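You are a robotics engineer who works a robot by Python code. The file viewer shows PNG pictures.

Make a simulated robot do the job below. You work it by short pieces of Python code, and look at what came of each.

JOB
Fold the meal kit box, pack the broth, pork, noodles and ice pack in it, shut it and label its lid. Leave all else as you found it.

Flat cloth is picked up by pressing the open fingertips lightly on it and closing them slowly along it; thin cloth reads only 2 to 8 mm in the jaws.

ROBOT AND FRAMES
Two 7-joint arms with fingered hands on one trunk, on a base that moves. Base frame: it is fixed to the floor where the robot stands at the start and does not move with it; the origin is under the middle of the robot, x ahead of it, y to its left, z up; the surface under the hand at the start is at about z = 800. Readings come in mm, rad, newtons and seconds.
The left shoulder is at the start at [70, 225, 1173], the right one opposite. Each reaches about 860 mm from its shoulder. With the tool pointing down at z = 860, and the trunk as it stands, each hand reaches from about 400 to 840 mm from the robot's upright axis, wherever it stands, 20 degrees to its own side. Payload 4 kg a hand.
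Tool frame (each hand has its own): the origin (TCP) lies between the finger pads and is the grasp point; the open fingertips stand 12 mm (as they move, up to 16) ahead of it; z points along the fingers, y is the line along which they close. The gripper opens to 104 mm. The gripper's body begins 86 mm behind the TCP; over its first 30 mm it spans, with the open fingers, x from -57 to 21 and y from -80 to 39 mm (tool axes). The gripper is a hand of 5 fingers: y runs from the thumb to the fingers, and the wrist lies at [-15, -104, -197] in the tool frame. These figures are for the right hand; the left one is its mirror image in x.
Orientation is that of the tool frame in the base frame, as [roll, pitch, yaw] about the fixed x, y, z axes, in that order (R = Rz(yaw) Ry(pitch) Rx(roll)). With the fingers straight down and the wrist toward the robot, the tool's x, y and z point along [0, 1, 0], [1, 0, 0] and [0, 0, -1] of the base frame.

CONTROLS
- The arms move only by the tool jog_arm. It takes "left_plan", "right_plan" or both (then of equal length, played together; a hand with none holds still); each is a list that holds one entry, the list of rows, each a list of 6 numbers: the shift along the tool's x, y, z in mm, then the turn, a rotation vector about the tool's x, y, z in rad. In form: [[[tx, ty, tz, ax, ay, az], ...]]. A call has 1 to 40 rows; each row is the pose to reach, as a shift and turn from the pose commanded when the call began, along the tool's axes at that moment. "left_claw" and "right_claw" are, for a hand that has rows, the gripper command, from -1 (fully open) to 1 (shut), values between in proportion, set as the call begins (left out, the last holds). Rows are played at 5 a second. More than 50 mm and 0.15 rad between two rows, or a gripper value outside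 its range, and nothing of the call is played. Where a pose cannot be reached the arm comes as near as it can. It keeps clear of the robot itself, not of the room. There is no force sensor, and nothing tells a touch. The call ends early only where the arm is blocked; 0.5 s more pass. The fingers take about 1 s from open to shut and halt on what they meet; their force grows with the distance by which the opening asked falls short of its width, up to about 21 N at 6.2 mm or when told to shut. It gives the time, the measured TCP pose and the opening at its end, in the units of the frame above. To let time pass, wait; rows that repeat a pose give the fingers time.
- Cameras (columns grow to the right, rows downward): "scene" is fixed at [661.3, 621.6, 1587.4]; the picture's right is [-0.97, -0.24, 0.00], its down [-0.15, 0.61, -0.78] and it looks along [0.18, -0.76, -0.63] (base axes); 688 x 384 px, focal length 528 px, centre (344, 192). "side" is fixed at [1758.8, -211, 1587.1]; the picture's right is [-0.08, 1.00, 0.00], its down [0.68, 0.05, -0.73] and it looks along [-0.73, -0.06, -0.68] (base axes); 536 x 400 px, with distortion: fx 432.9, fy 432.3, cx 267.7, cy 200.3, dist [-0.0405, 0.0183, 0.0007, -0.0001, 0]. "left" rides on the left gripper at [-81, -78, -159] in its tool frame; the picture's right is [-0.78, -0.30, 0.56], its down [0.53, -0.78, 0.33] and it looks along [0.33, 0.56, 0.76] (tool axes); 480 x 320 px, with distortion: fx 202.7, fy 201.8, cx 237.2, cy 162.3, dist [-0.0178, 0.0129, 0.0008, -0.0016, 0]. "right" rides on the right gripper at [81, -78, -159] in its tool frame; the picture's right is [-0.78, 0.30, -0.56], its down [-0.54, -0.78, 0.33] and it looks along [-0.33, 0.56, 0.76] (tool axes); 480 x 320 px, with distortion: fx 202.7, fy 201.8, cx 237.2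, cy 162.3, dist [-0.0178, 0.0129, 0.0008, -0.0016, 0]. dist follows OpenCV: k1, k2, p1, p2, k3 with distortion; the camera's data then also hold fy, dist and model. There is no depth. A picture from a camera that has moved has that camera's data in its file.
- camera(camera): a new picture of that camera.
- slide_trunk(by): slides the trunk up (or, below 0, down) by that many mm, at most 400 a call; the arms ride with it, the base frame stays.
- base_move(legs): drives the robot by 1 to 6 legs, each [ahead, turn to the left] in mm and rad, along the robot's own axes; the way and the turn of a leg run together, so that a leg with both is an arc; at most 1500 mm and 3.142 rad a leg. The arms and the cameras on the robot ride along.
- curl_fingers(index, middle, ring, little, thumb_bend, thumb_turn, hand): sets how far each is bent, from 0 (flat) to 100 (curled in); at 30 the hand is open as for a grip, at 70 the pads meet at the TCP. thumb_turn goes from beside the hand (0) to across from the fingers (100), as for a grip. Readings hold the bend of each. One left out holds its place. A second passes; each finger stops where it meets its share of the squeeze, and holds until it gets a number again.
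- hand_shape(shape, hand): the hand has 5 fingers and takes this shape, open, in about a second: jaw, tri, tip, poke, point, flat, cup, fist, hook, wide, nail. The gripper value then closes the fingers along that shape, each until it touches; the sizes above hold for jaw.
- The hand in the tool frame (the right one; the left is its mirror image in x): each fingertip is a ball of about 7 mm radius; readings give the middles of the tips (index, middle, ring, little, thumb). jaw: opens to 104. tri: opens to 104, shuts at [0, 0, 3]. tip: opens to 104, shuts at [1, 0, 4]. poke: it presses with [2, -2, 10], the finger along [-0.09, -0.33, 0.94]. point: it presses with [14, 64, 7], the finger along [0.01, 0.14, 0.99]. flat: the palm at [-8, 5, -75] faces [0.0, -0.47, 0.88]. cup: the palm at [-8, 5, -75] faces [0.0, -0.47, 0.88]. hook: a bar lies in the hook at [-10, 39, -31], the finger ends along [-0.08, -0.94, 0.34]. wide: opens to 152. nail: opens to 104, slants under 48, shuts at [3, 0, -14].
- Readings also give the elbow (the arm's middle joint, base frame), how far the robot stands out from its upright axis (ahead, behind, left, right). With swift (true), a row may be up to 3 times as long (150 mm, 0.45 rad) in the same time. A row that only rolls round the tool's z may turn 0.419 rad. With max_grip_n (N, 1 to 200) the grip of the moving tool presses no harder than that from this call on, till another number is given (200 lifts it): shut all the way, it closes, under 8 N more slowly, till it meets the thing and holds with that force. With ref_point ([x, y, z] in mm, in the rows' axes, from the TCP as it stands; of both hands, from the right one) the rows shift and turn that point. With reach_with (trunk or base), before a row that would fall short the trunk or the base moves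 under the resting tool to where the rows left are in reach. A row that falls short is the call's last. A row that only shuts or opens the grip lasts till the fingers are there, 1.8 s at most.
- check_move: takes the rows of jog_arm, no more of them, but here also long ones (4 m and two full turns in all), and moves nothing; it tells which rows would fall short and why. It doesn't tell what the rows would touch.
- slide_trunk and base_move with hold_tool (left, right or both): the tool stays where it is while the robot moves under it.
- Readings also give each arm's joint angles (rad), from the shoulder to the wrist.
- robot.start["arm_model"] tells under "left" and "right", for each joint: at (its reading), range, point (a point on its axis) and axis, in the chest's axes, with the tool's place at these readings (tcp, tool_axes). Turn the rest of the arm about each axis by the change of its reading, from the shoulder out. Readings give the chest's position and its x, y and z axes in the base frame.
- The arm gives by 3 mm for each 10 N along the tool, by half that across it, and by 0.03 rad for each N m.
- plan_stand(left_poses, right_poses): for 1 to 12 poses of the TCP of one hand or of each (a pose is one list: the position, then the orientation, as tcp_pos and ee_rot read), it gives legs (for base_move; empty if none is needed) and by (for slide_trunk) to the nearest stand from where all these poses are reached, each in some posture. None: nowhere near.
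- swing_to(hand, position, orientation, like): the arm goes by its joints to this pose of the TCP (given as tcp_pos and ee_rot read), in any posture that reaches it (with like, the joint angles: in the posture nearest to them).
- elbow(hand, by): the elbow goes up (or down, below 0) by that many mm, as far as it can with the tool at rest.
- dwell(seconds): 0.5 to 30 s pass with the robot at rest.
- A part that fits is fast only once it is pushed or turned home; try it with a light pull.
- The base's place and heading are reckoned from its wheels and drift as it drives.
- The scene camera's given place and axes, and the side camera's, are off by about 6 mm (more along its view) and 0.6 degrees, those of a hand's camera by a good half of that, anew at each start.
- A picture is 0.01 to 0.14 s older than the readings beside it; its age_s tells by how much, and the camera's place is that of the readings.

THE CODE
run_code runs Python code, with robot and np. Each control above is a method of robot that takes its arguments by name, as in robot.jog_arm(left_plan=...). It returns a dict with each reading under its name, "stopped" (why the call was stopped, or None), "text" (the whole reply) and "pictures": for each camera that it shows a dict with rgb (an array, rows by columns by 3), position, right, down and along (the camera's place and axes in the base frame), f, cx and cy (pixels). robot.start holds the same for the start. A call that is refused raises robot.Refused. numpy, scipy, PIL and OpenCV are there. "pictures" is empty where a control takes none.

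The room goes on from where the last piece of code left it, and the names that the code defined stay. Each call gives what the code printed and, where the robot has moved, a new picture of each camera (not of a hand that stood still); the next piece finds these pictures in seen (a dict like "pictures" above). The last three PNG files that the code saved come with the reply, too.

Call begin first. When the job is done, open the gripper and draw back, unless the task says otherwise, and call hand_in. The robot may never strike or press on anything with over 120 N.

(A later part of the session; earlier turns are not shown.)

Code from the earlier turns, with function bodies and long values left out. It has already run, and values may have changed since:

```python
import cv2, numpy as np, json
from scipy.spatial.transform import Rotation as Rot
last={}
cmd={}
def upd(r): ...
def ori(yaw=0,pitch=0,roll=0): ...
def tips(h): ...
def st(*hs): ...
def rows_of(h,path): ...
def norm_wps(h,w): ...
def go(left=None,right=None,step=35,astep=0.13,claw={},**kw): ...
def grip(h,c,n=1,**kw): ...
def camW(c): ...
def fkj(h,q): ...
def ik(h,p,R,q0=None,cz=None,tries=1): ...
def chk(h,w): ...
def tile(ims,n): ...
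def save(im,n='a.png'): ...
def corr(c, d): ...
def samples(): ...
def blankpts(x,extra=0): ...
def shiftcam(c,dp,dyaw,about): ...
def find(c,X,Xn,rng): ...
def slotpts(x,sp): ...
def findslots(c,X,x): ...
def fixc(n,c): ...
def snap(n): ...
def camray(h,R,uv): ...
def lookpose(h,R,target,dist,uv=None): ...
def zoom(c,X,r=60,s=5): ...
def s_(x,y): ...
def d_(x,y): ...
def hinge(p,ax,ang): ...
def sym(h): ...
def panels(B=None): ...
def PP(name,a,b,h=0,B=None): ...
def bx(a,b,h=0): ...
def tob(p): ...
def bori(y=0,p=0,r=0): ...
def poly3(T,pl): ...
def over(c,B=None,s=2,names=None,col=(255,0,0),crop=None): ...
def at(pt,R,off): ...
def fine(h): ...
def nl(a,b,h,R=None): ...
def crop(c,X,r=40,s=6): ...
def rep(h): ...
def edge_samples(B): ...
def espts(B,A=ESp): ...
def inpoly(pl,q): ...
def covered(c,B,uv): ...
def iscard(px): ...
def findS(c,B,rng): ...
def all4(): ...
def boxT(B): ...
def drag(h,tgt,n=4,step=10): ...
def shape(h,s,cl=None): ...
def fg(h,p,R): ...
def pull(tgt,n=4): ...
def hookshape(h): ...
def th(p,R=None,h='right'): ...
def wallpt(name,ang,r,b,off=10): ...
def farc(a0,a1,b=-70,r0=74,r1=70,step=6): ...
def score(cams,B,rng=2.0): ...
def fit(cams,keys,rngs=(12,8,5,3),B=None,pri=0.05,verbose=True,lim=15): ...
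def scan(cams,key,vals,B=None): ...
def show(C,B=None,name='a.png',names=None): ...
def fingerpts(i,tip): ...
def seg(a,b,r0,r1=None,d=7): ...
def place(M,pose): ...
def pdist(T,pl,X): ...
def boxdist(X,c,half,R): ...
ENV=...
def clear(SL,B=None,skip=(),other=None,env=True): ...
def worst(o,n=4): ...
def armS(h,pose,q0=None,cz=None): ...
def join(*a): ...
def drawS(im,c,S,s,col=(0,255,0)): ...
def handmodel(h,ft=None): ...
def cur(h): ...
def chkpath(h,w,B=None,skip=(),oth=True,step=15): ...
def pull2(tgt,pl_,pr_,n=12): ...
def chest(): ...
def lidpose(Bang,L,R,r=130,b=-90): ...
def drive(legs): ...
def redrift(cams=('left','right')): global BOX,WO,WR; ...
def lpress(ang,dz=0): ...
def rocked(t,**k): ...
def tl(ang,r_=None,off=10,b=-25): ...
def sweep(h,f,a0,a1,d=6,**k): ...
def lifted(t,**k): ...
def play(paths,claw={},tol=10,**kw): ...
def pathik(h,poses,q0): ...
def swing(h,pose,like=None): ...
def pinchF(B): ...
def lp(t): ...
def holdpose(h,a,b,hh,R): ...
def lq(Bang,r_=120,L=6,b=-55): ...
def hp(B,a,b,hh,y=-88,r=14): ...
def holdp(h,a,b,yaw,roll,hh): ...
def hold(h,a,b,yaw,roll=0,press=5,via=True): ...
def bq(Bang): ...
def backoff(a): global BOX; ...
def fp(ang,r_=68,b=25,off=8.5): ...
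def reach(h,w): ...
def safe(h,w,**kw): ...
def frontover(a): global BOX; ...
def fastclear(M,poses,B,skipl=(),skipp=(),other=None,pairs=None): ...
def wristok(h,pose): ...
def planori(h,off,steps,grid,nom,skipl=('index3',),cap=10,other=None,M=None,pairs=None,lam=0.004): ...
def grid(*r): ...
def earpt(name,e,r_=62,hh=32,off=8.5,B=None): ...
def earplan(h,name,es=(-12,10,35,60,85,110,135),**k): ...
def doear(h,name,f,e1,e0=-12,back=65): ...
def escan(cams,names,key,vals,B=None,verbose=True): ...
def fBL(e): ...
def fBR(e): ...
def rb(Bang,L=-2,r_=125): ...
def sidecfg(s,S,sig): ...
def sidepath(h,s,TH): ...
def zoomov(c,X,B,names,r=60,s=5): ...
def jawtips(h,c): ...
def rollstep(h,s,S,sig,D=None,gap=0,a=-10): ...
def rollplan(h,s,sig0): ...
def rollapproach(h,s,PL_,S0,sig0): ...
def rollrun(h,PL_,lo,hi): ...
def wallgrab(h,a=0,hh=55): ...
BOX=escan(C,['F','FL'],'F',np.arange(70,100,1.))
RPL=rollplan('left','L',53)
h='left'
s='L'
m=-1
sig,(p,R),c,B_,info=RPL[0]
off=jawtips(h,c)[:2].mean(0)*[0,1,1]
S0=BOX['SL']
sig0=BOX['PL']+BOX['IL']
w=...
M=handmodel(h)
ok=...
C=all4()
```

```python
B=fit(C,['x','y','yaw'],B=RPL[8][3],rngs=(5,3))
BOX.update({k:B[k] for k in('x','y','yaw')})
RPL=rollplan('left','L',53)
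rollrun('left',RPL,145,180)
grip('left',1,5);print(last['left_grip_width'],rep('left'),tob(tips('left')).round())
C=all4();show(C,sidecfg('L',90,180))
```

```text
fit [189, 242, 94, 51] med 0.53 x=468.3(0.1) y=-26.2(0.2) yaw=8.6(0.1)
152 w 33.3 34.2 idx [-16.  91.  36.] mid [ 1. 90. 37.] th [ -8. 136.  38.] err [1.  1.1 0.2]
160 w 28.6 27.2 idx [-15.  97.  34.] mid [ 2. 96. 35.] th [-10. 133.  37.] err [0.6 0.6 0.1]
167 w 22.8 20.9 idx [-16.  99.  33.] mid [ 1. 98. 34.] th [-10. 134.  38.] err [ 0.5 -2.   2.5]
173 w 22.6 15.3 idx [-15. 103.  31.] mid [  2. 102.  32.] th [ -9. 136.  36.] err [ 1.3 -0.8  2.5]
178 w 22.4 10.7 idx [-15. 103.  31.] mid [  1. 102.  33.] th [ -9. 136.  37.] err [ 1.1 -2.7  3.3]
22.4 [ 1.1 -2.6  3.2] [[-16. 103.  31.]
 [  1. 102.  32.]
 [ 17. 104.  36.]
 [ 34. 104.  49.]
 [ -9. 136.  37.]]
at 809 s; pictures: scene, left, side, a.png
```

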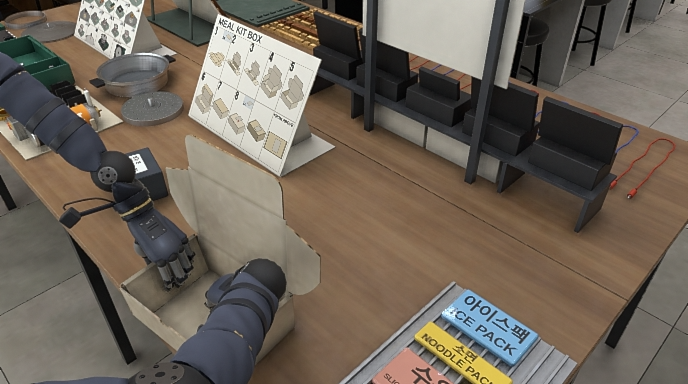

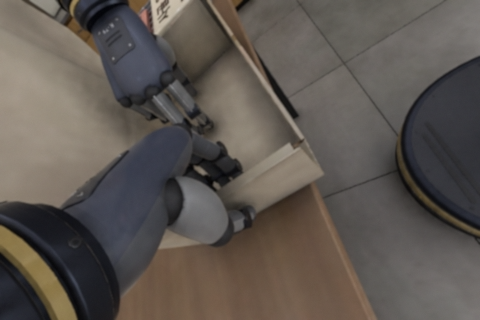

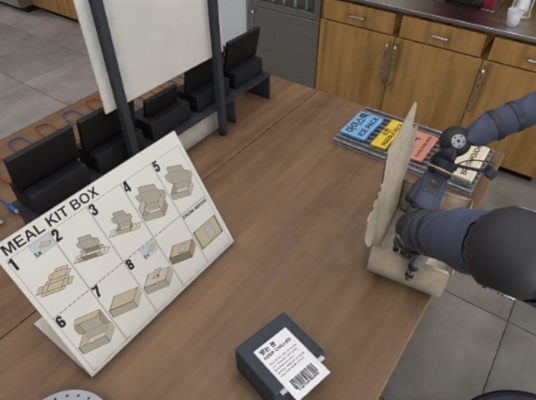

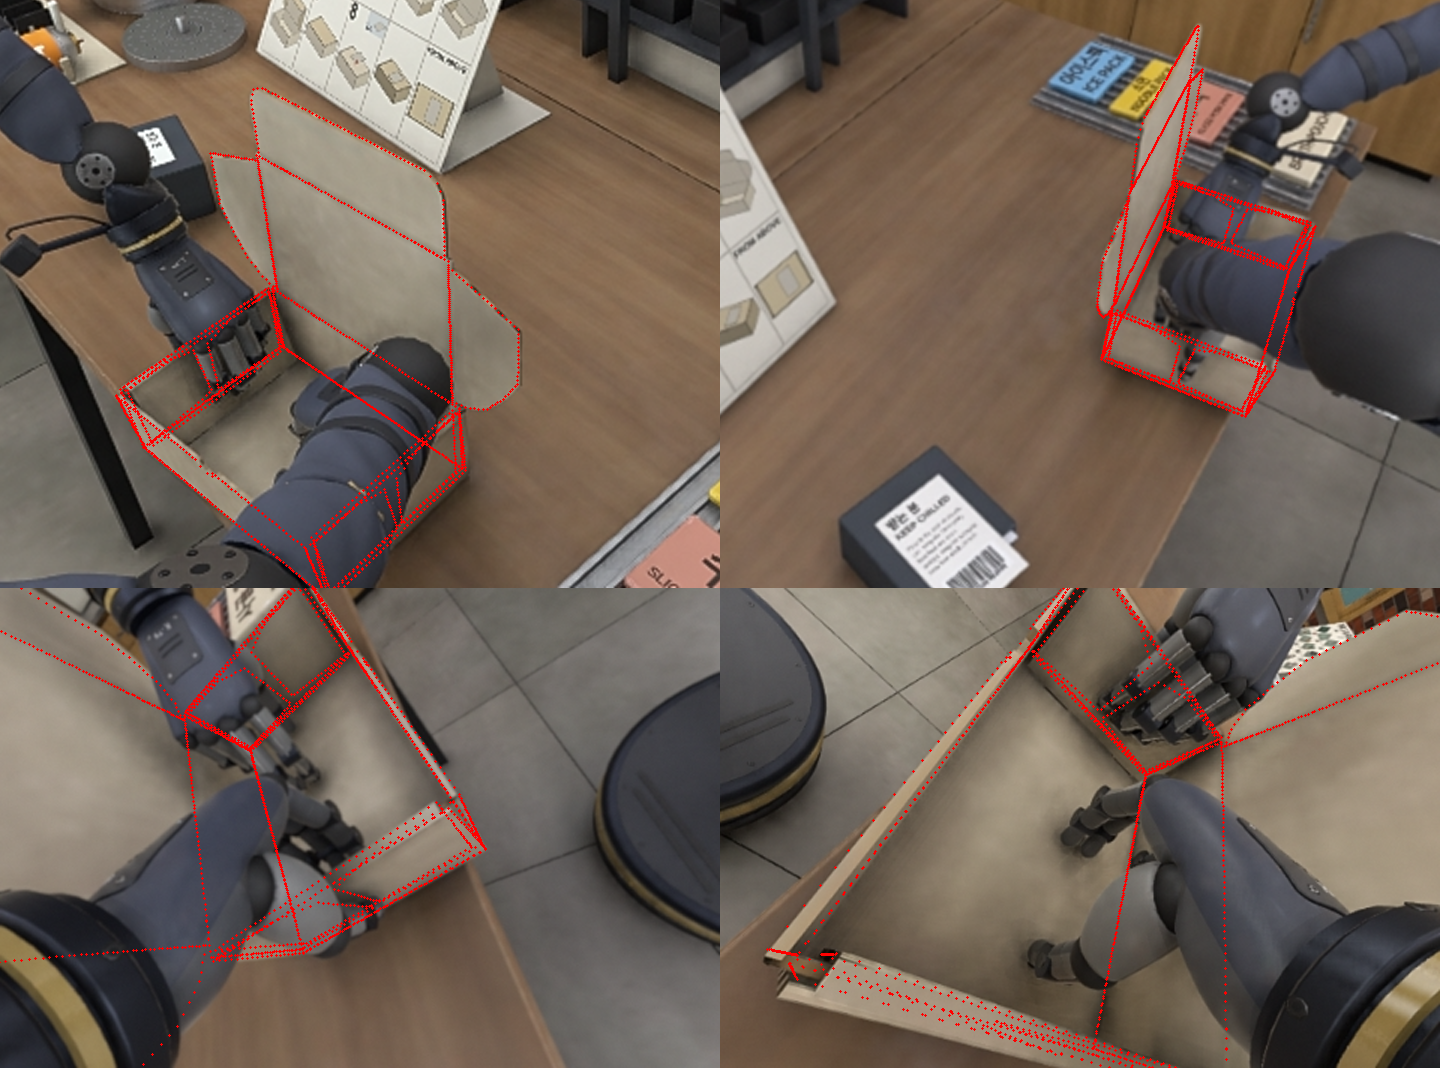

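```python
def nudge(h,d,n=2):
    p,R=cmd[h];Rz=Rot.from_euler('z',BOX['yaw'],degrees=True).as_matrix()
    play({h:[(p+Rz@np.array(d,float),R)]*n})
for i in range(5):
    nudge('left',[0,0,2.5]);print(i,last['left_grip_width'],rep('left'),rep('right'))
    if last['left_grip_width']<12: break
upd(robot.dwell(seconds=1.5));print(last['left_grip_width'],rep('left'),rep('right'),tob(tips('left')).round())
```

```text
0 22.1 [ 1.6 -3.8  0.6] [ 2.7 -0.4  6.8]
1 21.7 [ 1.6 -3.4 -1.6] [ 2.7 -0.3  6.8]
2 20.5 [ 1.3 -3.1 -2.9] [3.1 0.6 5.4]
3 15.2 [ 2.2 -0.7 -0.2] [4.3 1.7 7.4]
4 14.9 [-0.3 -1.7 -1.5] [3.4 1.3 9.3]
13.4 [-0.2 -1.2 -1.6] [3.3 1.1 9.3] [[-18. 112.  41.]
 [  0. 111.  41.]
 [ 17. 110.  45.]
 [ 33. 109.  55.]
 [-10. 134.  43.]]
at 816 s; pictures: scene, left, side
```

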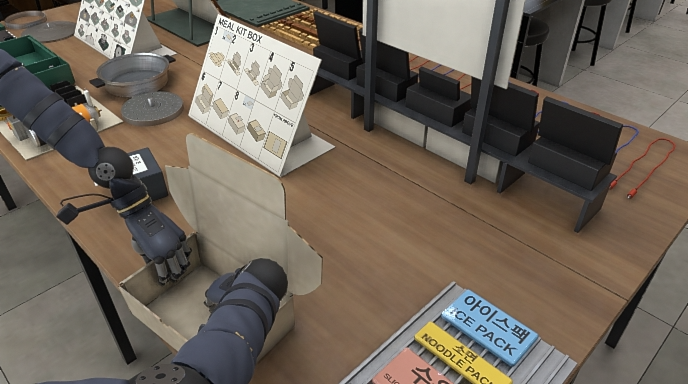

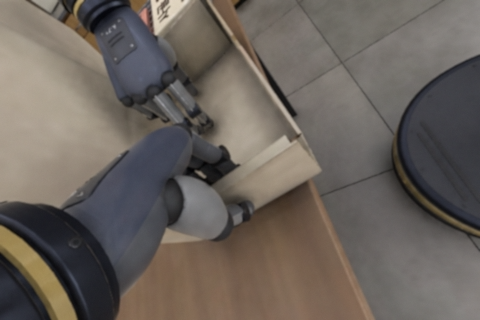

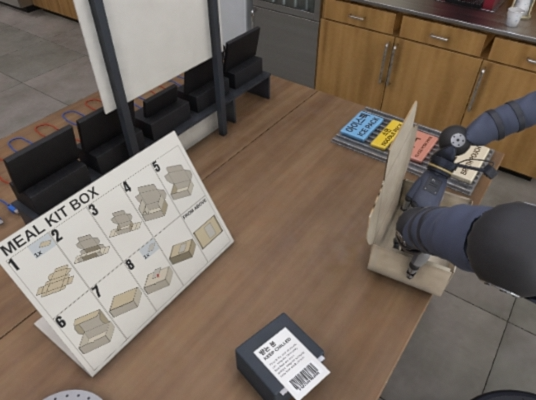

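```python
for i in range(3):
    upd(robot.dwell(seconds=1.0));print(last['left_grip_width'],rep('left'))
grip('left',1,5);print(last['left_grip_width'],rep('left'),tob(tips('left')).round())
C=all4()
save(tile([zoomov(C[0],bx(0,120,30),BOX,None,60,5),zoomov(C[3],bx(0,120,10),BOX,None,100,3),zoomov(C[2],bx(-60,120,60),BOX,None,75,4),zoomov(C[1],bx(0,120,30),BOX,None,60,5)],2))
```

```text
7.3 [-1.3  0.4 -2.4]
7.3 [-1.1  0.5 -2.4]
7.9 [-1.3  0.5 -2.4]
7.9 [-1.3  0.5 -2.5] [[-16. 116.  40.]
 [  0. 115.  41.]
 [ 16. 112.  44.]
 [ 32. 114.  55.]
 [-11. 134.  43.]]
at 820 s; pictures: scene, left, side, a.png
```

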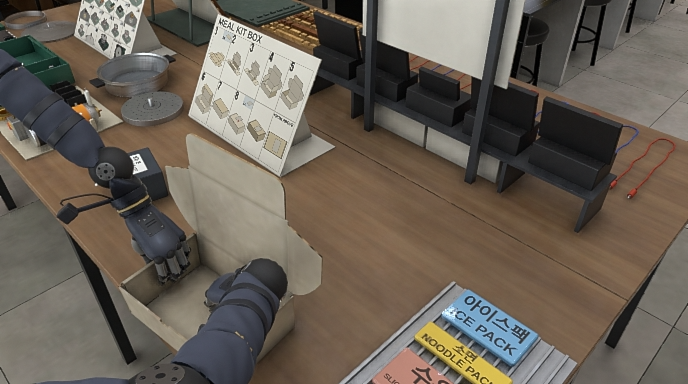

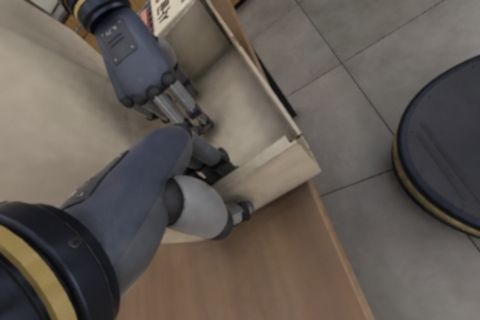

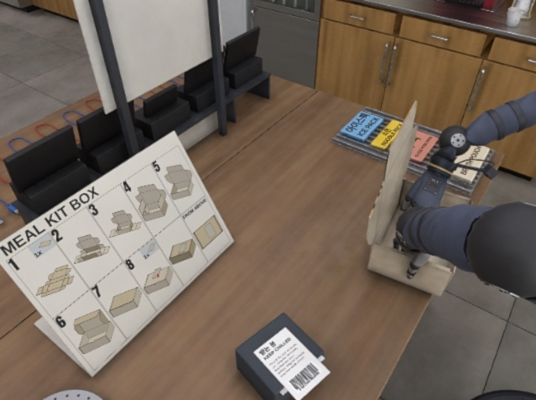

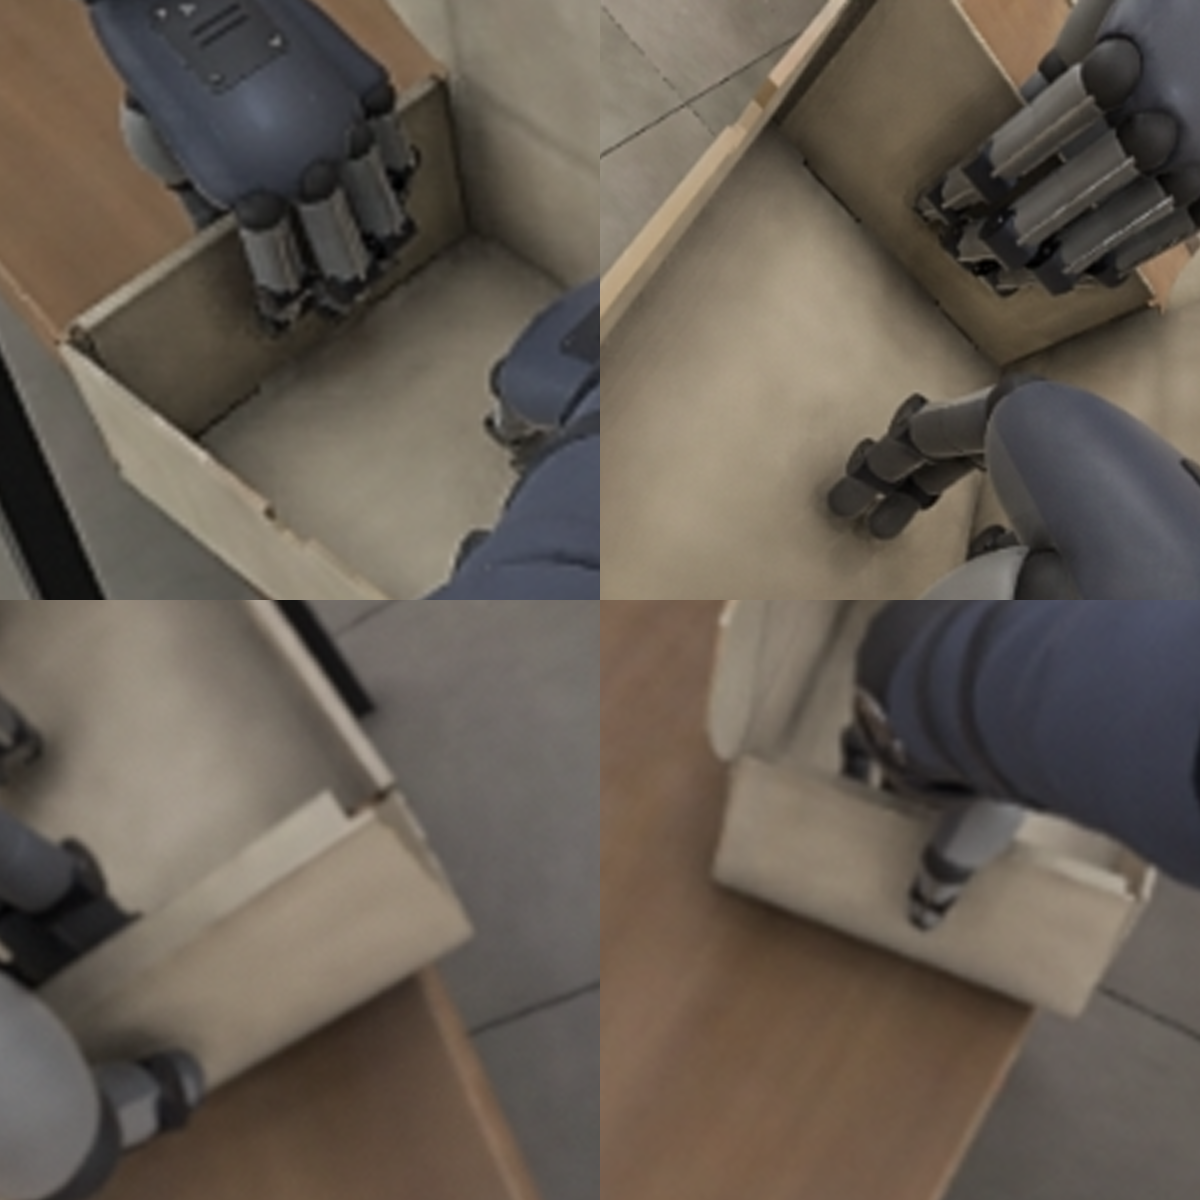

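```python
for i in range(4):
    nudge('left',[0,0,-2.5]);print(i,last['left_grip_width'],rep('left'),rep('right'))
nudge('left',[0,0,2]);
grip('left',0.55,3);print(last['left_grip_width'],tob(tips('left')).round()[[0,1,4]])
grip('left',0.1,3);print(last['left_grip_width'],tob(tips('left')).round()[[0,1,4]])
BOX.update(SL=90,PL=90,IL=90)
C=all4()
save(tile([zoomov(C[0],bx(0,120,30),BOX,None,60,5),zoomov(C[3],bx(0,120,10),BOX,None,100,3),zoomov(C[2],bx(-60,120,60),BOX,None,75,4),zoomov(C[1],bx(0,120,30),BOX,None,60,5)],2))
```

```text
0 7.9 [-1.7 -0.2 -0.3] [3.4 1.3 7.3]
1 7.9 [-0.7 -0.4 -0.7] [2.5 1.3 6.2]
2 7.9 [-0.1 -0.3  0.3] [2.5 1.3 5.9]
3 8.0 [-0.2 -0.6  2.4] [2.4 1.3 5.9]
22.1 [[-16. 104.  32.]
 [  1. 105.  33.]
 [ -9. 143.  37.]]
44.6 [[-16.  93.  31.]
 [  2.  94.  31.]
 [ -8. 154.  37.]]
at 827 s; pictures: scene, left, side, a.png
```

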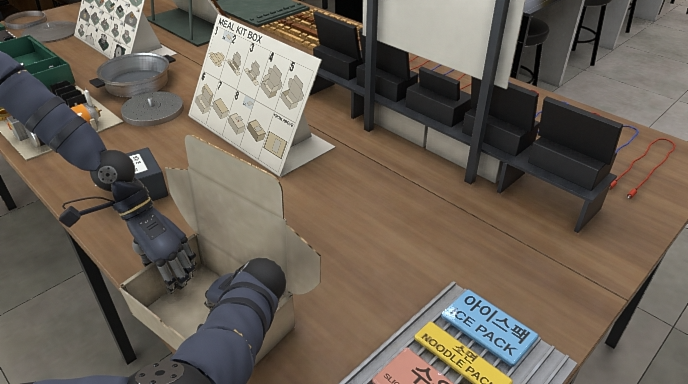

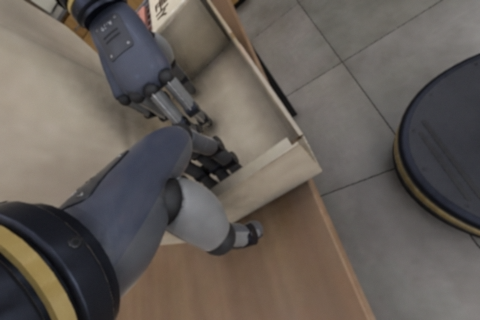

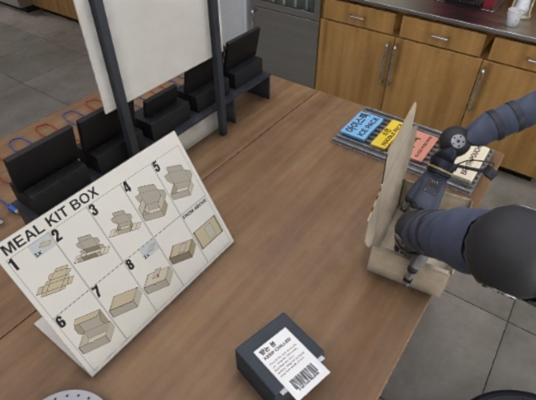

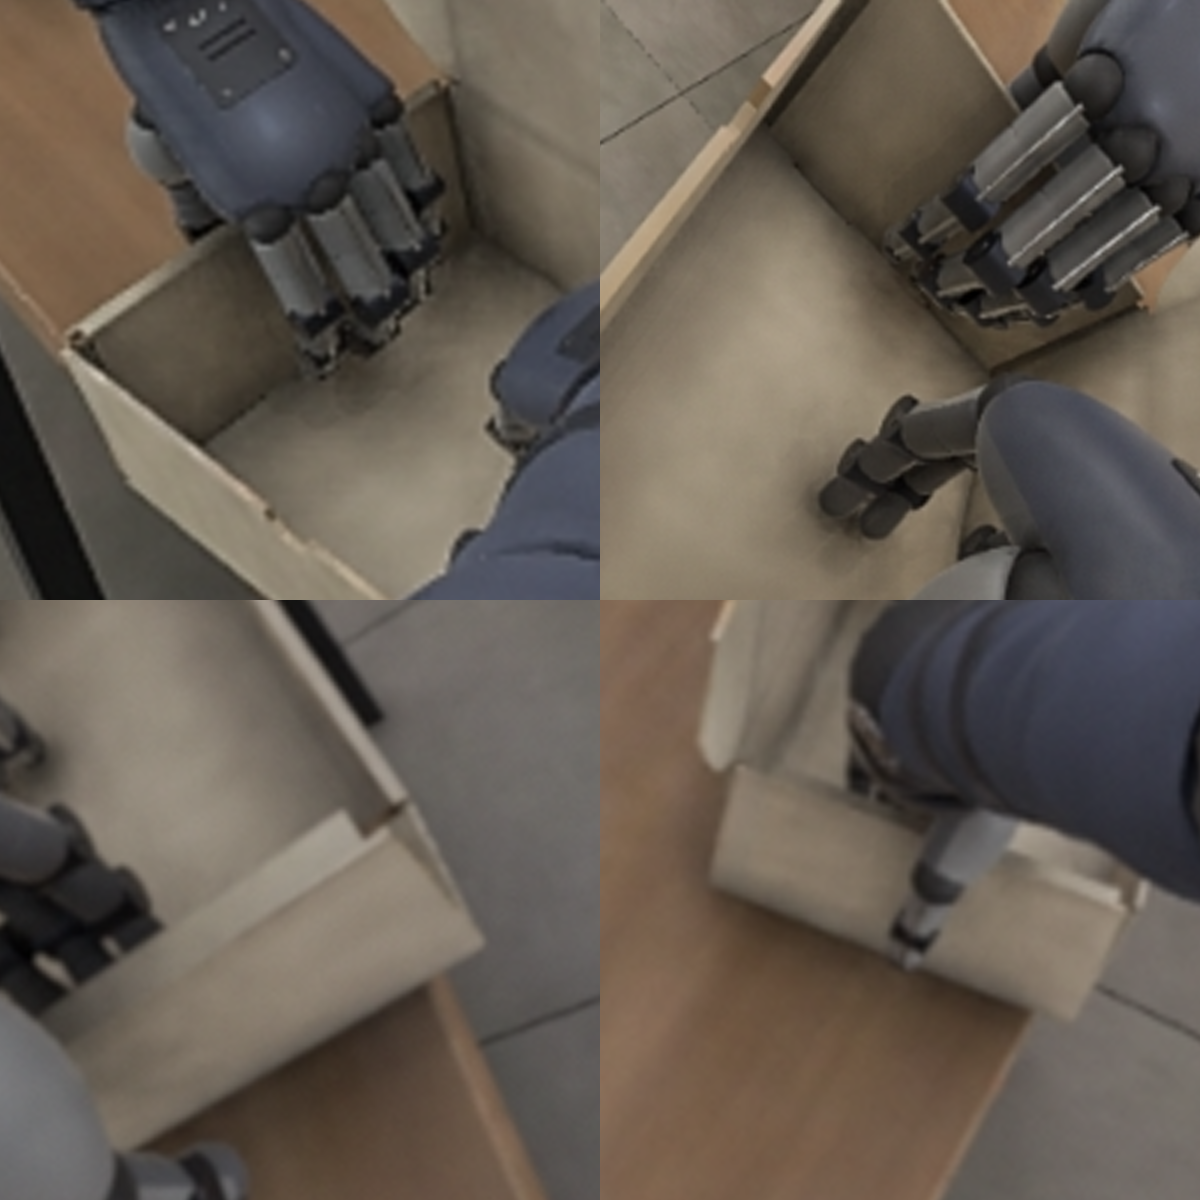

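```python
p,R=cmd['left'];safe('left',[(p+[0,0,100],R)],m=-5)
p,R=cmd['right'];safe('right',[(p+[0,0,130],R)],m=-8)
C=all4()
B=fit(C,['x','y','yaw','F','B','L','T','WL','WR'],rngs=(5,3))
show(C,B);st()
```

```text
fit [217, 184, 180, 140] med 0.66 x=468.3(0.2) y=-27.8(0.2) yaw=8.9(0.1) F=85.0(0.3) B=87.6(0.4) L=-1.0(0.6) T=-1.9(0.6) WL=-0.8(0.5) WR=0.2(0.6)
left p [441.7  93.8 937.1] ori [-81.5  -5.5   0.2] err [ 1.8 -0.9 -3.1] [ 0.2 -0.1 -0.1] w 44.6 q [ 2.07  0.43 -2.39  1.72 -0.66  0.51  2.35]
right p [489.5 -72.6 939.8] ori [96.2  0.6 -8. ] err [2.5 1.4 1.1] [-0.4 -0.  -0.1] w 63.3 q [ 1.74  0.65 -1.96  1.49 -0.82  0.86  1.89]
at 829 s; pictures: scene, right, left, side, a.png
```

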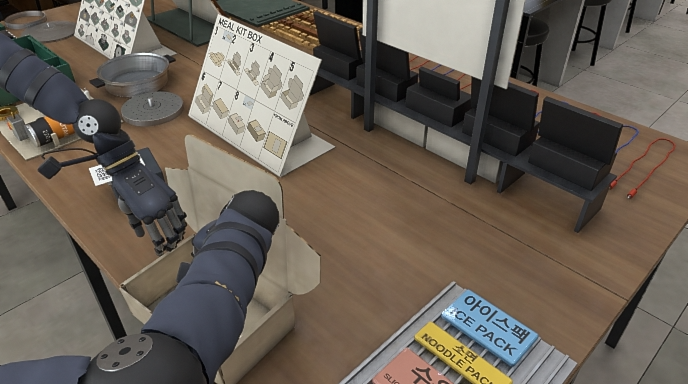

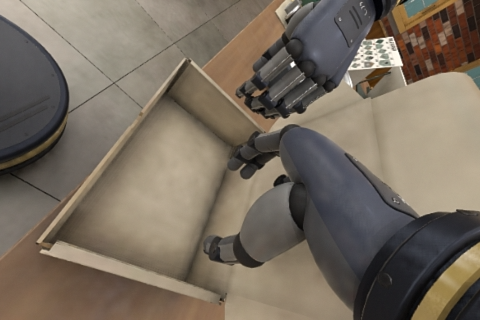

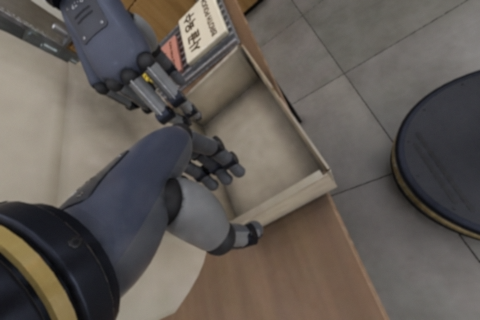

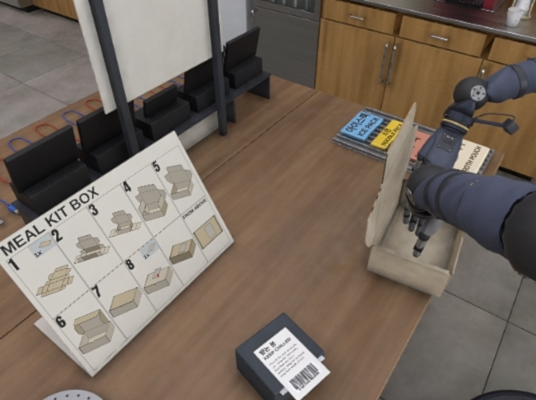

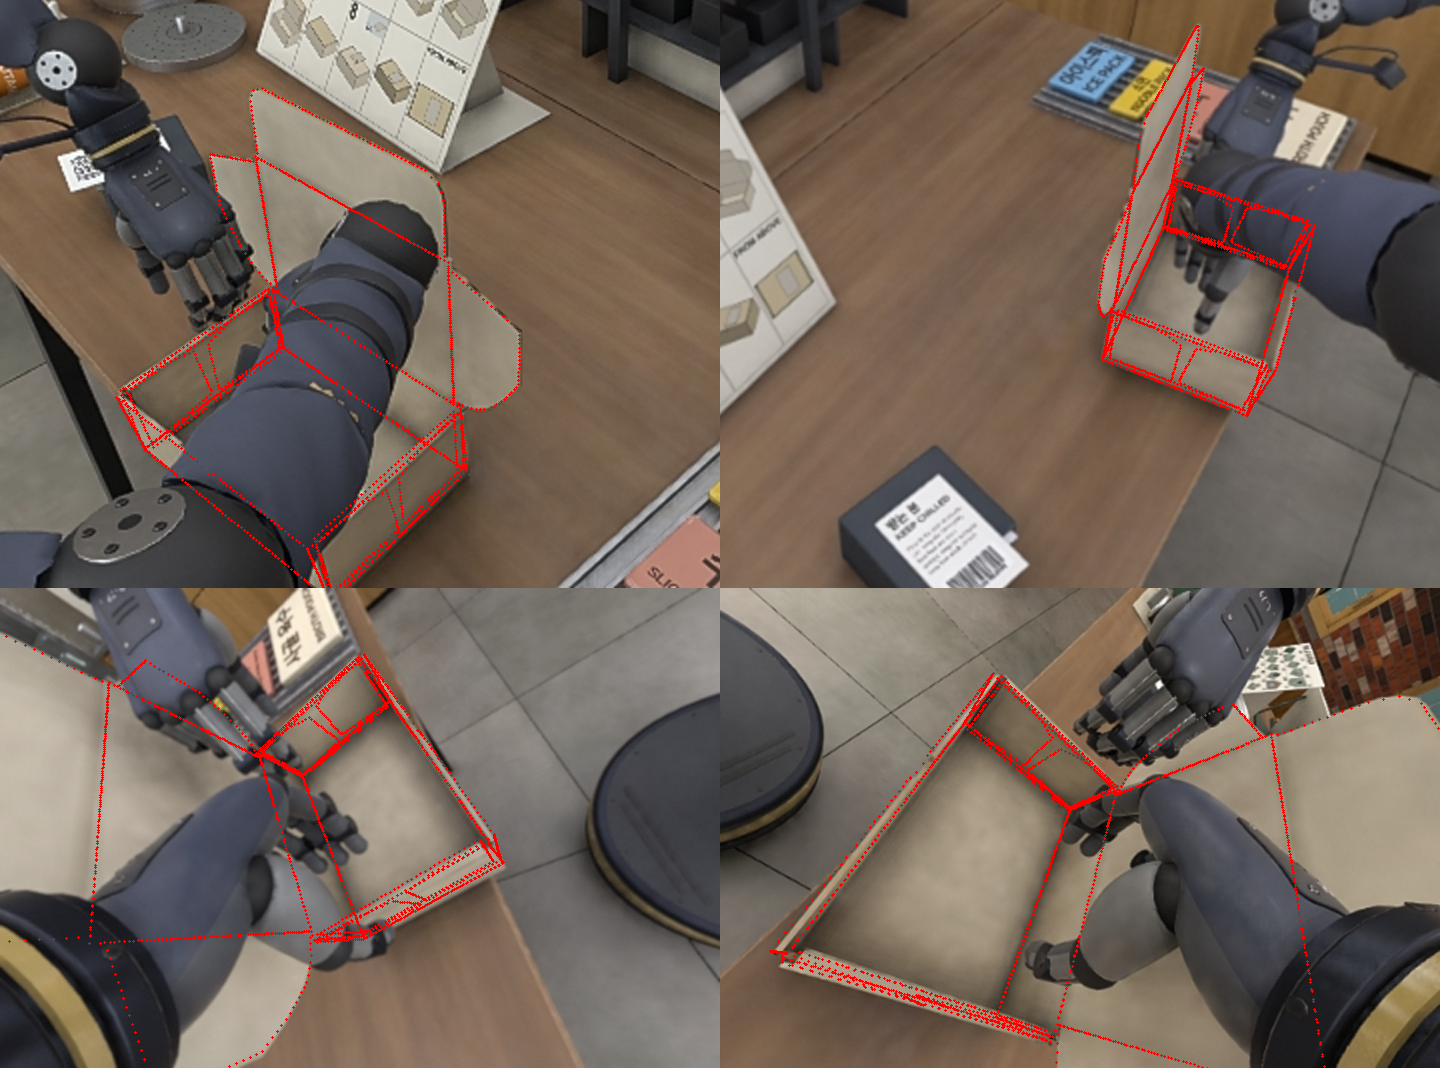

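```python
BOX.update(B)
```

```text
at 829 s; pictures: none, as the robot has not moved
```

```python
pR=(np.array([470,-330,990.]),ori(20,10,0))
safe('right',[(np.array([450,-150,990.]),ori(65,5,0)),pR])
shape('left','tri',0.2)
wallgrab('left',a=-5)
print(rep('left'));st()
```

```text
grab 4.4
[-1.6 -0.1 -1.3]
left p [442.7  93.5 855.7] ori [-81.1   0.   -0.1] err [-1.5 -0.4 -1.3] [-0.1  0.1 -0. ] w 4.4 q [ 1.84  0.47 -2.37  1.68 -0.67  0.36  2.21]
right p [ 472.1 -328.6  990.7] ori [20.  10.1 -0.2] err [2.1 1.4 0.7] [-0.2 -0.1  0. ] w 64.0 q [ 0.46  0.69  0.15  1.87 -2.17  1.55  2.95]
at 842 s; pictures: scene, right, left, side
```

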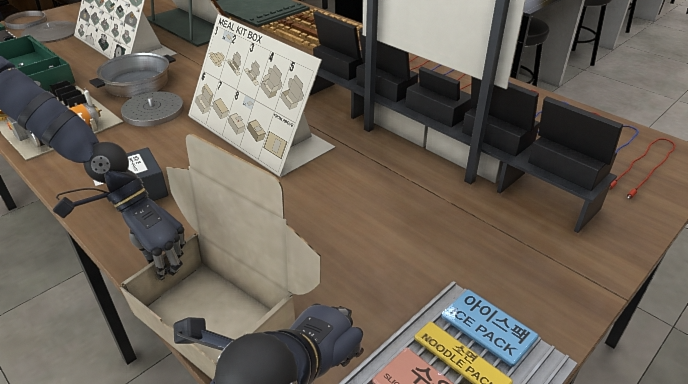

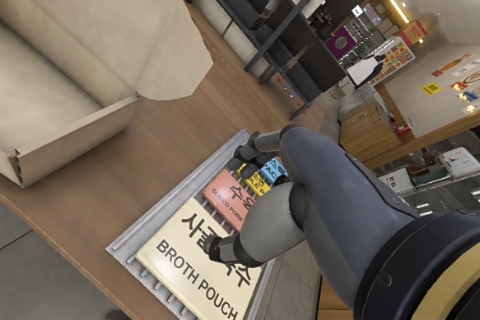

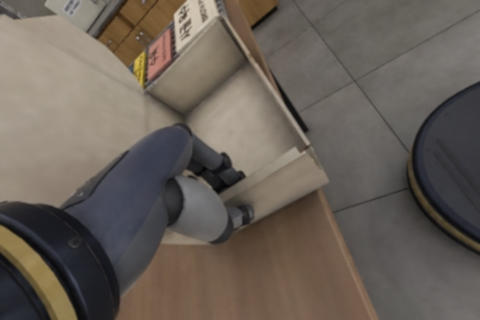

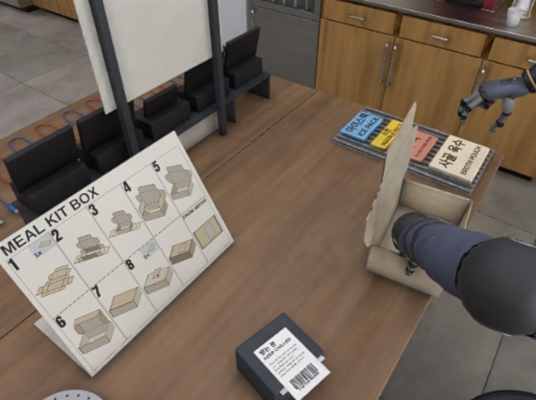

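```python
nudge('left',[0,0,2])
drag('left',dict(x=555,y=10,yaw=0),n=6)
nudge('left',[0,0,-1])
C=all4();B=fit(C,['x','y','yaw'],rngs=(12,8,5,3));show(C,B);print(rep('left'))
```

```text
fit [273, 336, 222, 85] med 0.78 x=533.3(0.1) y=11.8(0.2) yaw=-11.1(0.1)
[-0.6 -1.2  0.5]
at 846 s; pictures: scene, left, side, a.png
```

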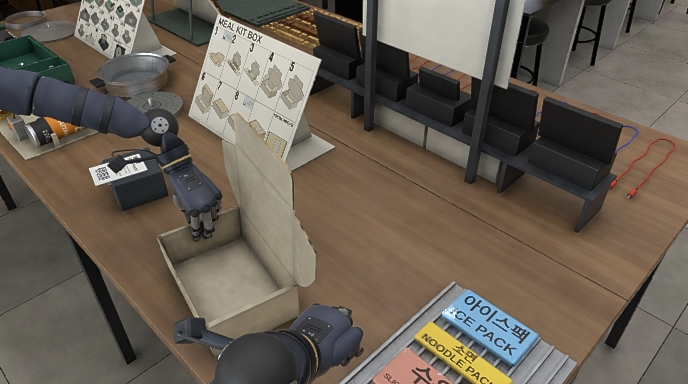

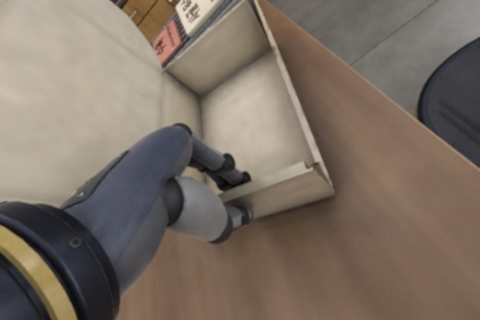

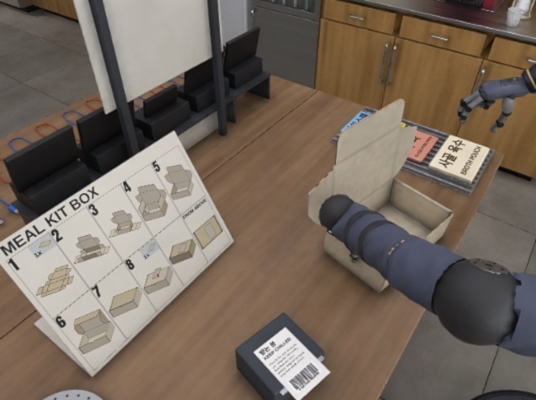

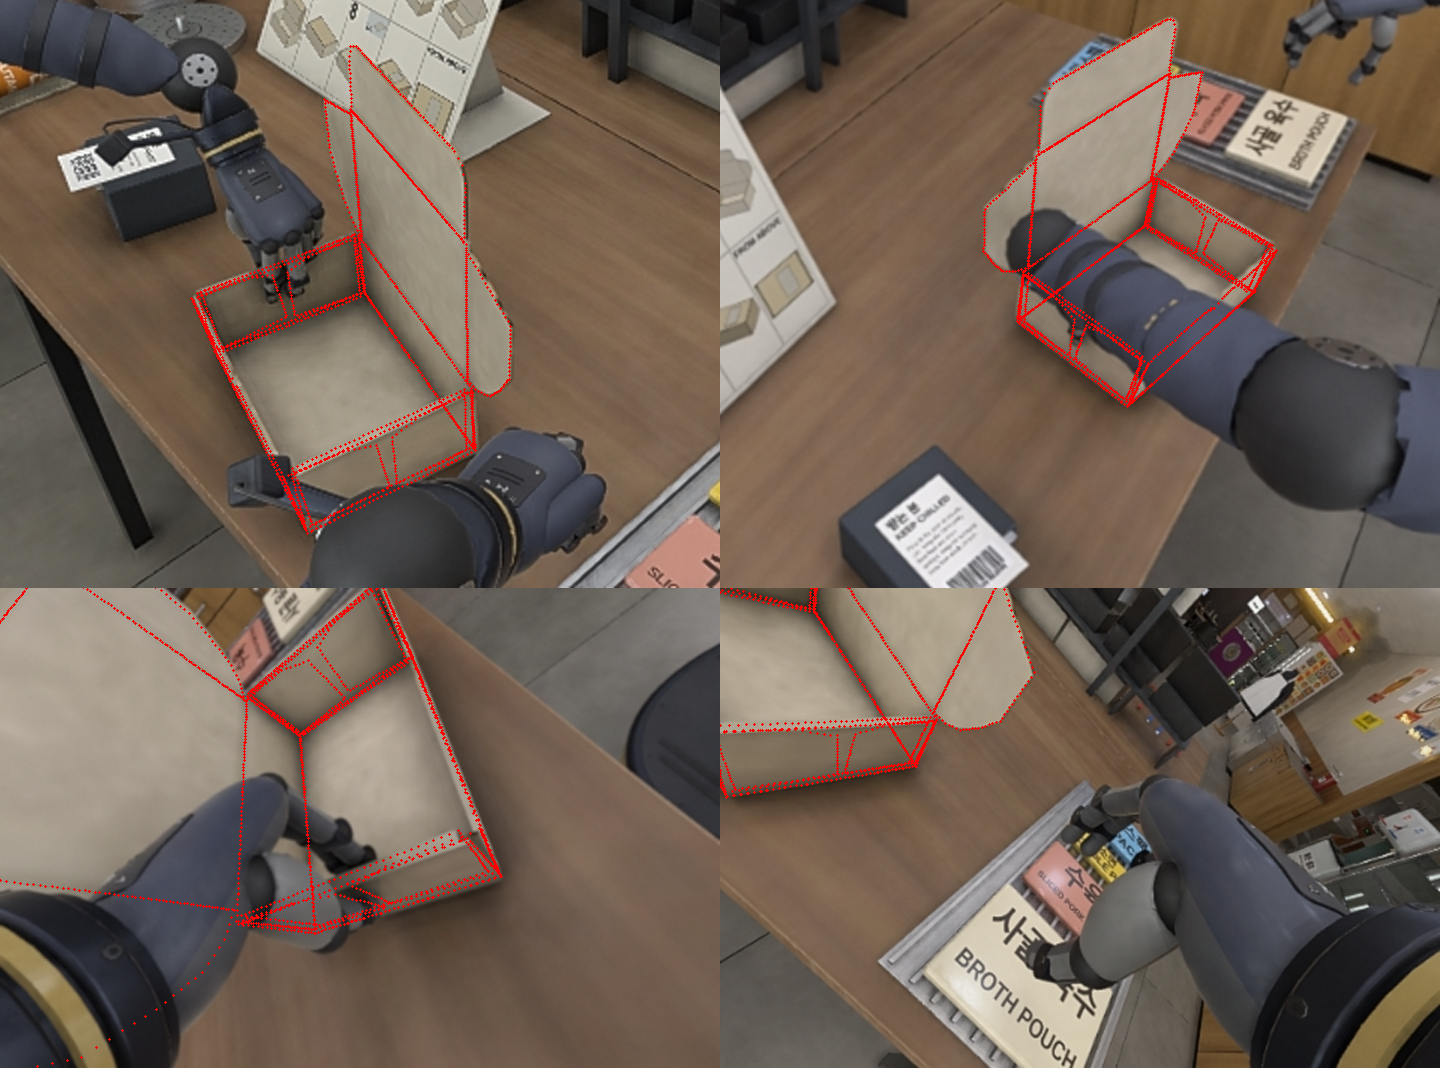

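```python
BOX.update(B)
nudge('left',[0,0,1])
y0=BOX['yaw']
drag('left',dict(yaw=y0+18),n=5)
F=[snap('scene'),snap('side'),snap('right')]
B=escan(F,['L','T','SL','SR','F','WR'],'yaw',np.arange(-15,12,1.));B=fit(F,['x','y','yaw'],B=B,rngs=(12,8,5,3));BOX.update(B)
print(rep('left'))
```

```text
yaw 5.0 peak 1.11
fit [292, 331, 68] med 0.39 x=545.2(0.1) y=13.5(0.2) yaw=13.3(0.1)
[-1.3  0.3  0.7]
at 849 s; pictures: scene, left, side
```

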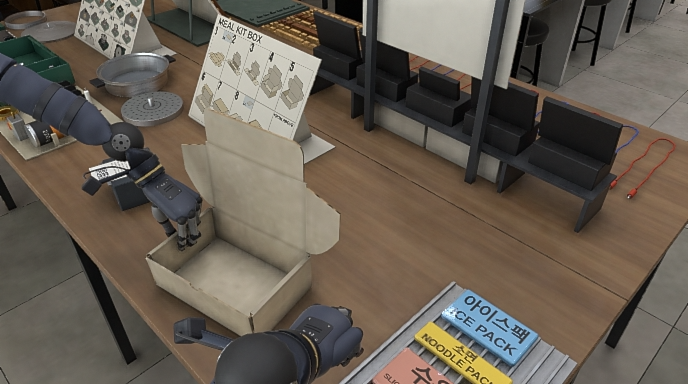

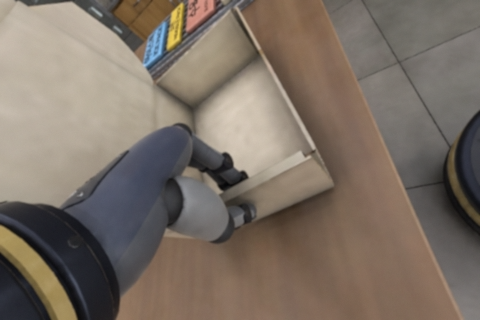

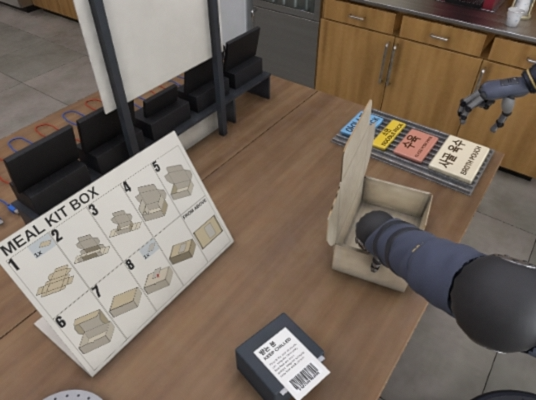

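```python
drag('left',dict(yaw=BOX['yaw']-7),n=3)
nudge('left',[0,0,-2])
grip('left',0.2,3)
F=[snap('scene'),snap('side'),snap('right')]
B=fit(F,['x','y','yaw'],rngs=(12,8,5,3));BOX.update(B)
p,R=cmd['left'];safe('left',[(p+[0,0,80],R),(np.array([400,300,1020.]),ori(-30,10,0))],m=-3)
C=all4();B=fit(C,['x','y','yaw','F','B','L'],rngs=(5,3));BOX.update(B);show(C,B);st()
```

```text
fit [314, 318, 67] med 0.43 x=552.9(0.1) y=17.5(0.2) yaw=10.7(0.1)
fit [346, 312, 328, 81] med 0.55 x=552.6(0.1) y=17.8(0.2) yaw=10.6(0.1) F=85.1(0.3) B=87.5(0.3) L=-1.0(0.4)
left p [ 396.7  299.7 1021.8] ori [-29.8  10.2   0.2] err [-3.3 -0.3  1.8] [ 0.1 -0.2  0.2] w 40.6 q [ 0.47  0.36  0.28  2.3  -2.28  2.    3.01]
right p [ 472.3 -328.6  990.4] ori [20.  10.1 -0.2] err [2.3 1.4 0.4] [-0.2 -0.1  0. ] w 64.0 q [ 0.46  0.68  0.15  1.87 -2.18  1.56  2.95]
at 858 s; pictures: scene, left, side, a.png
```

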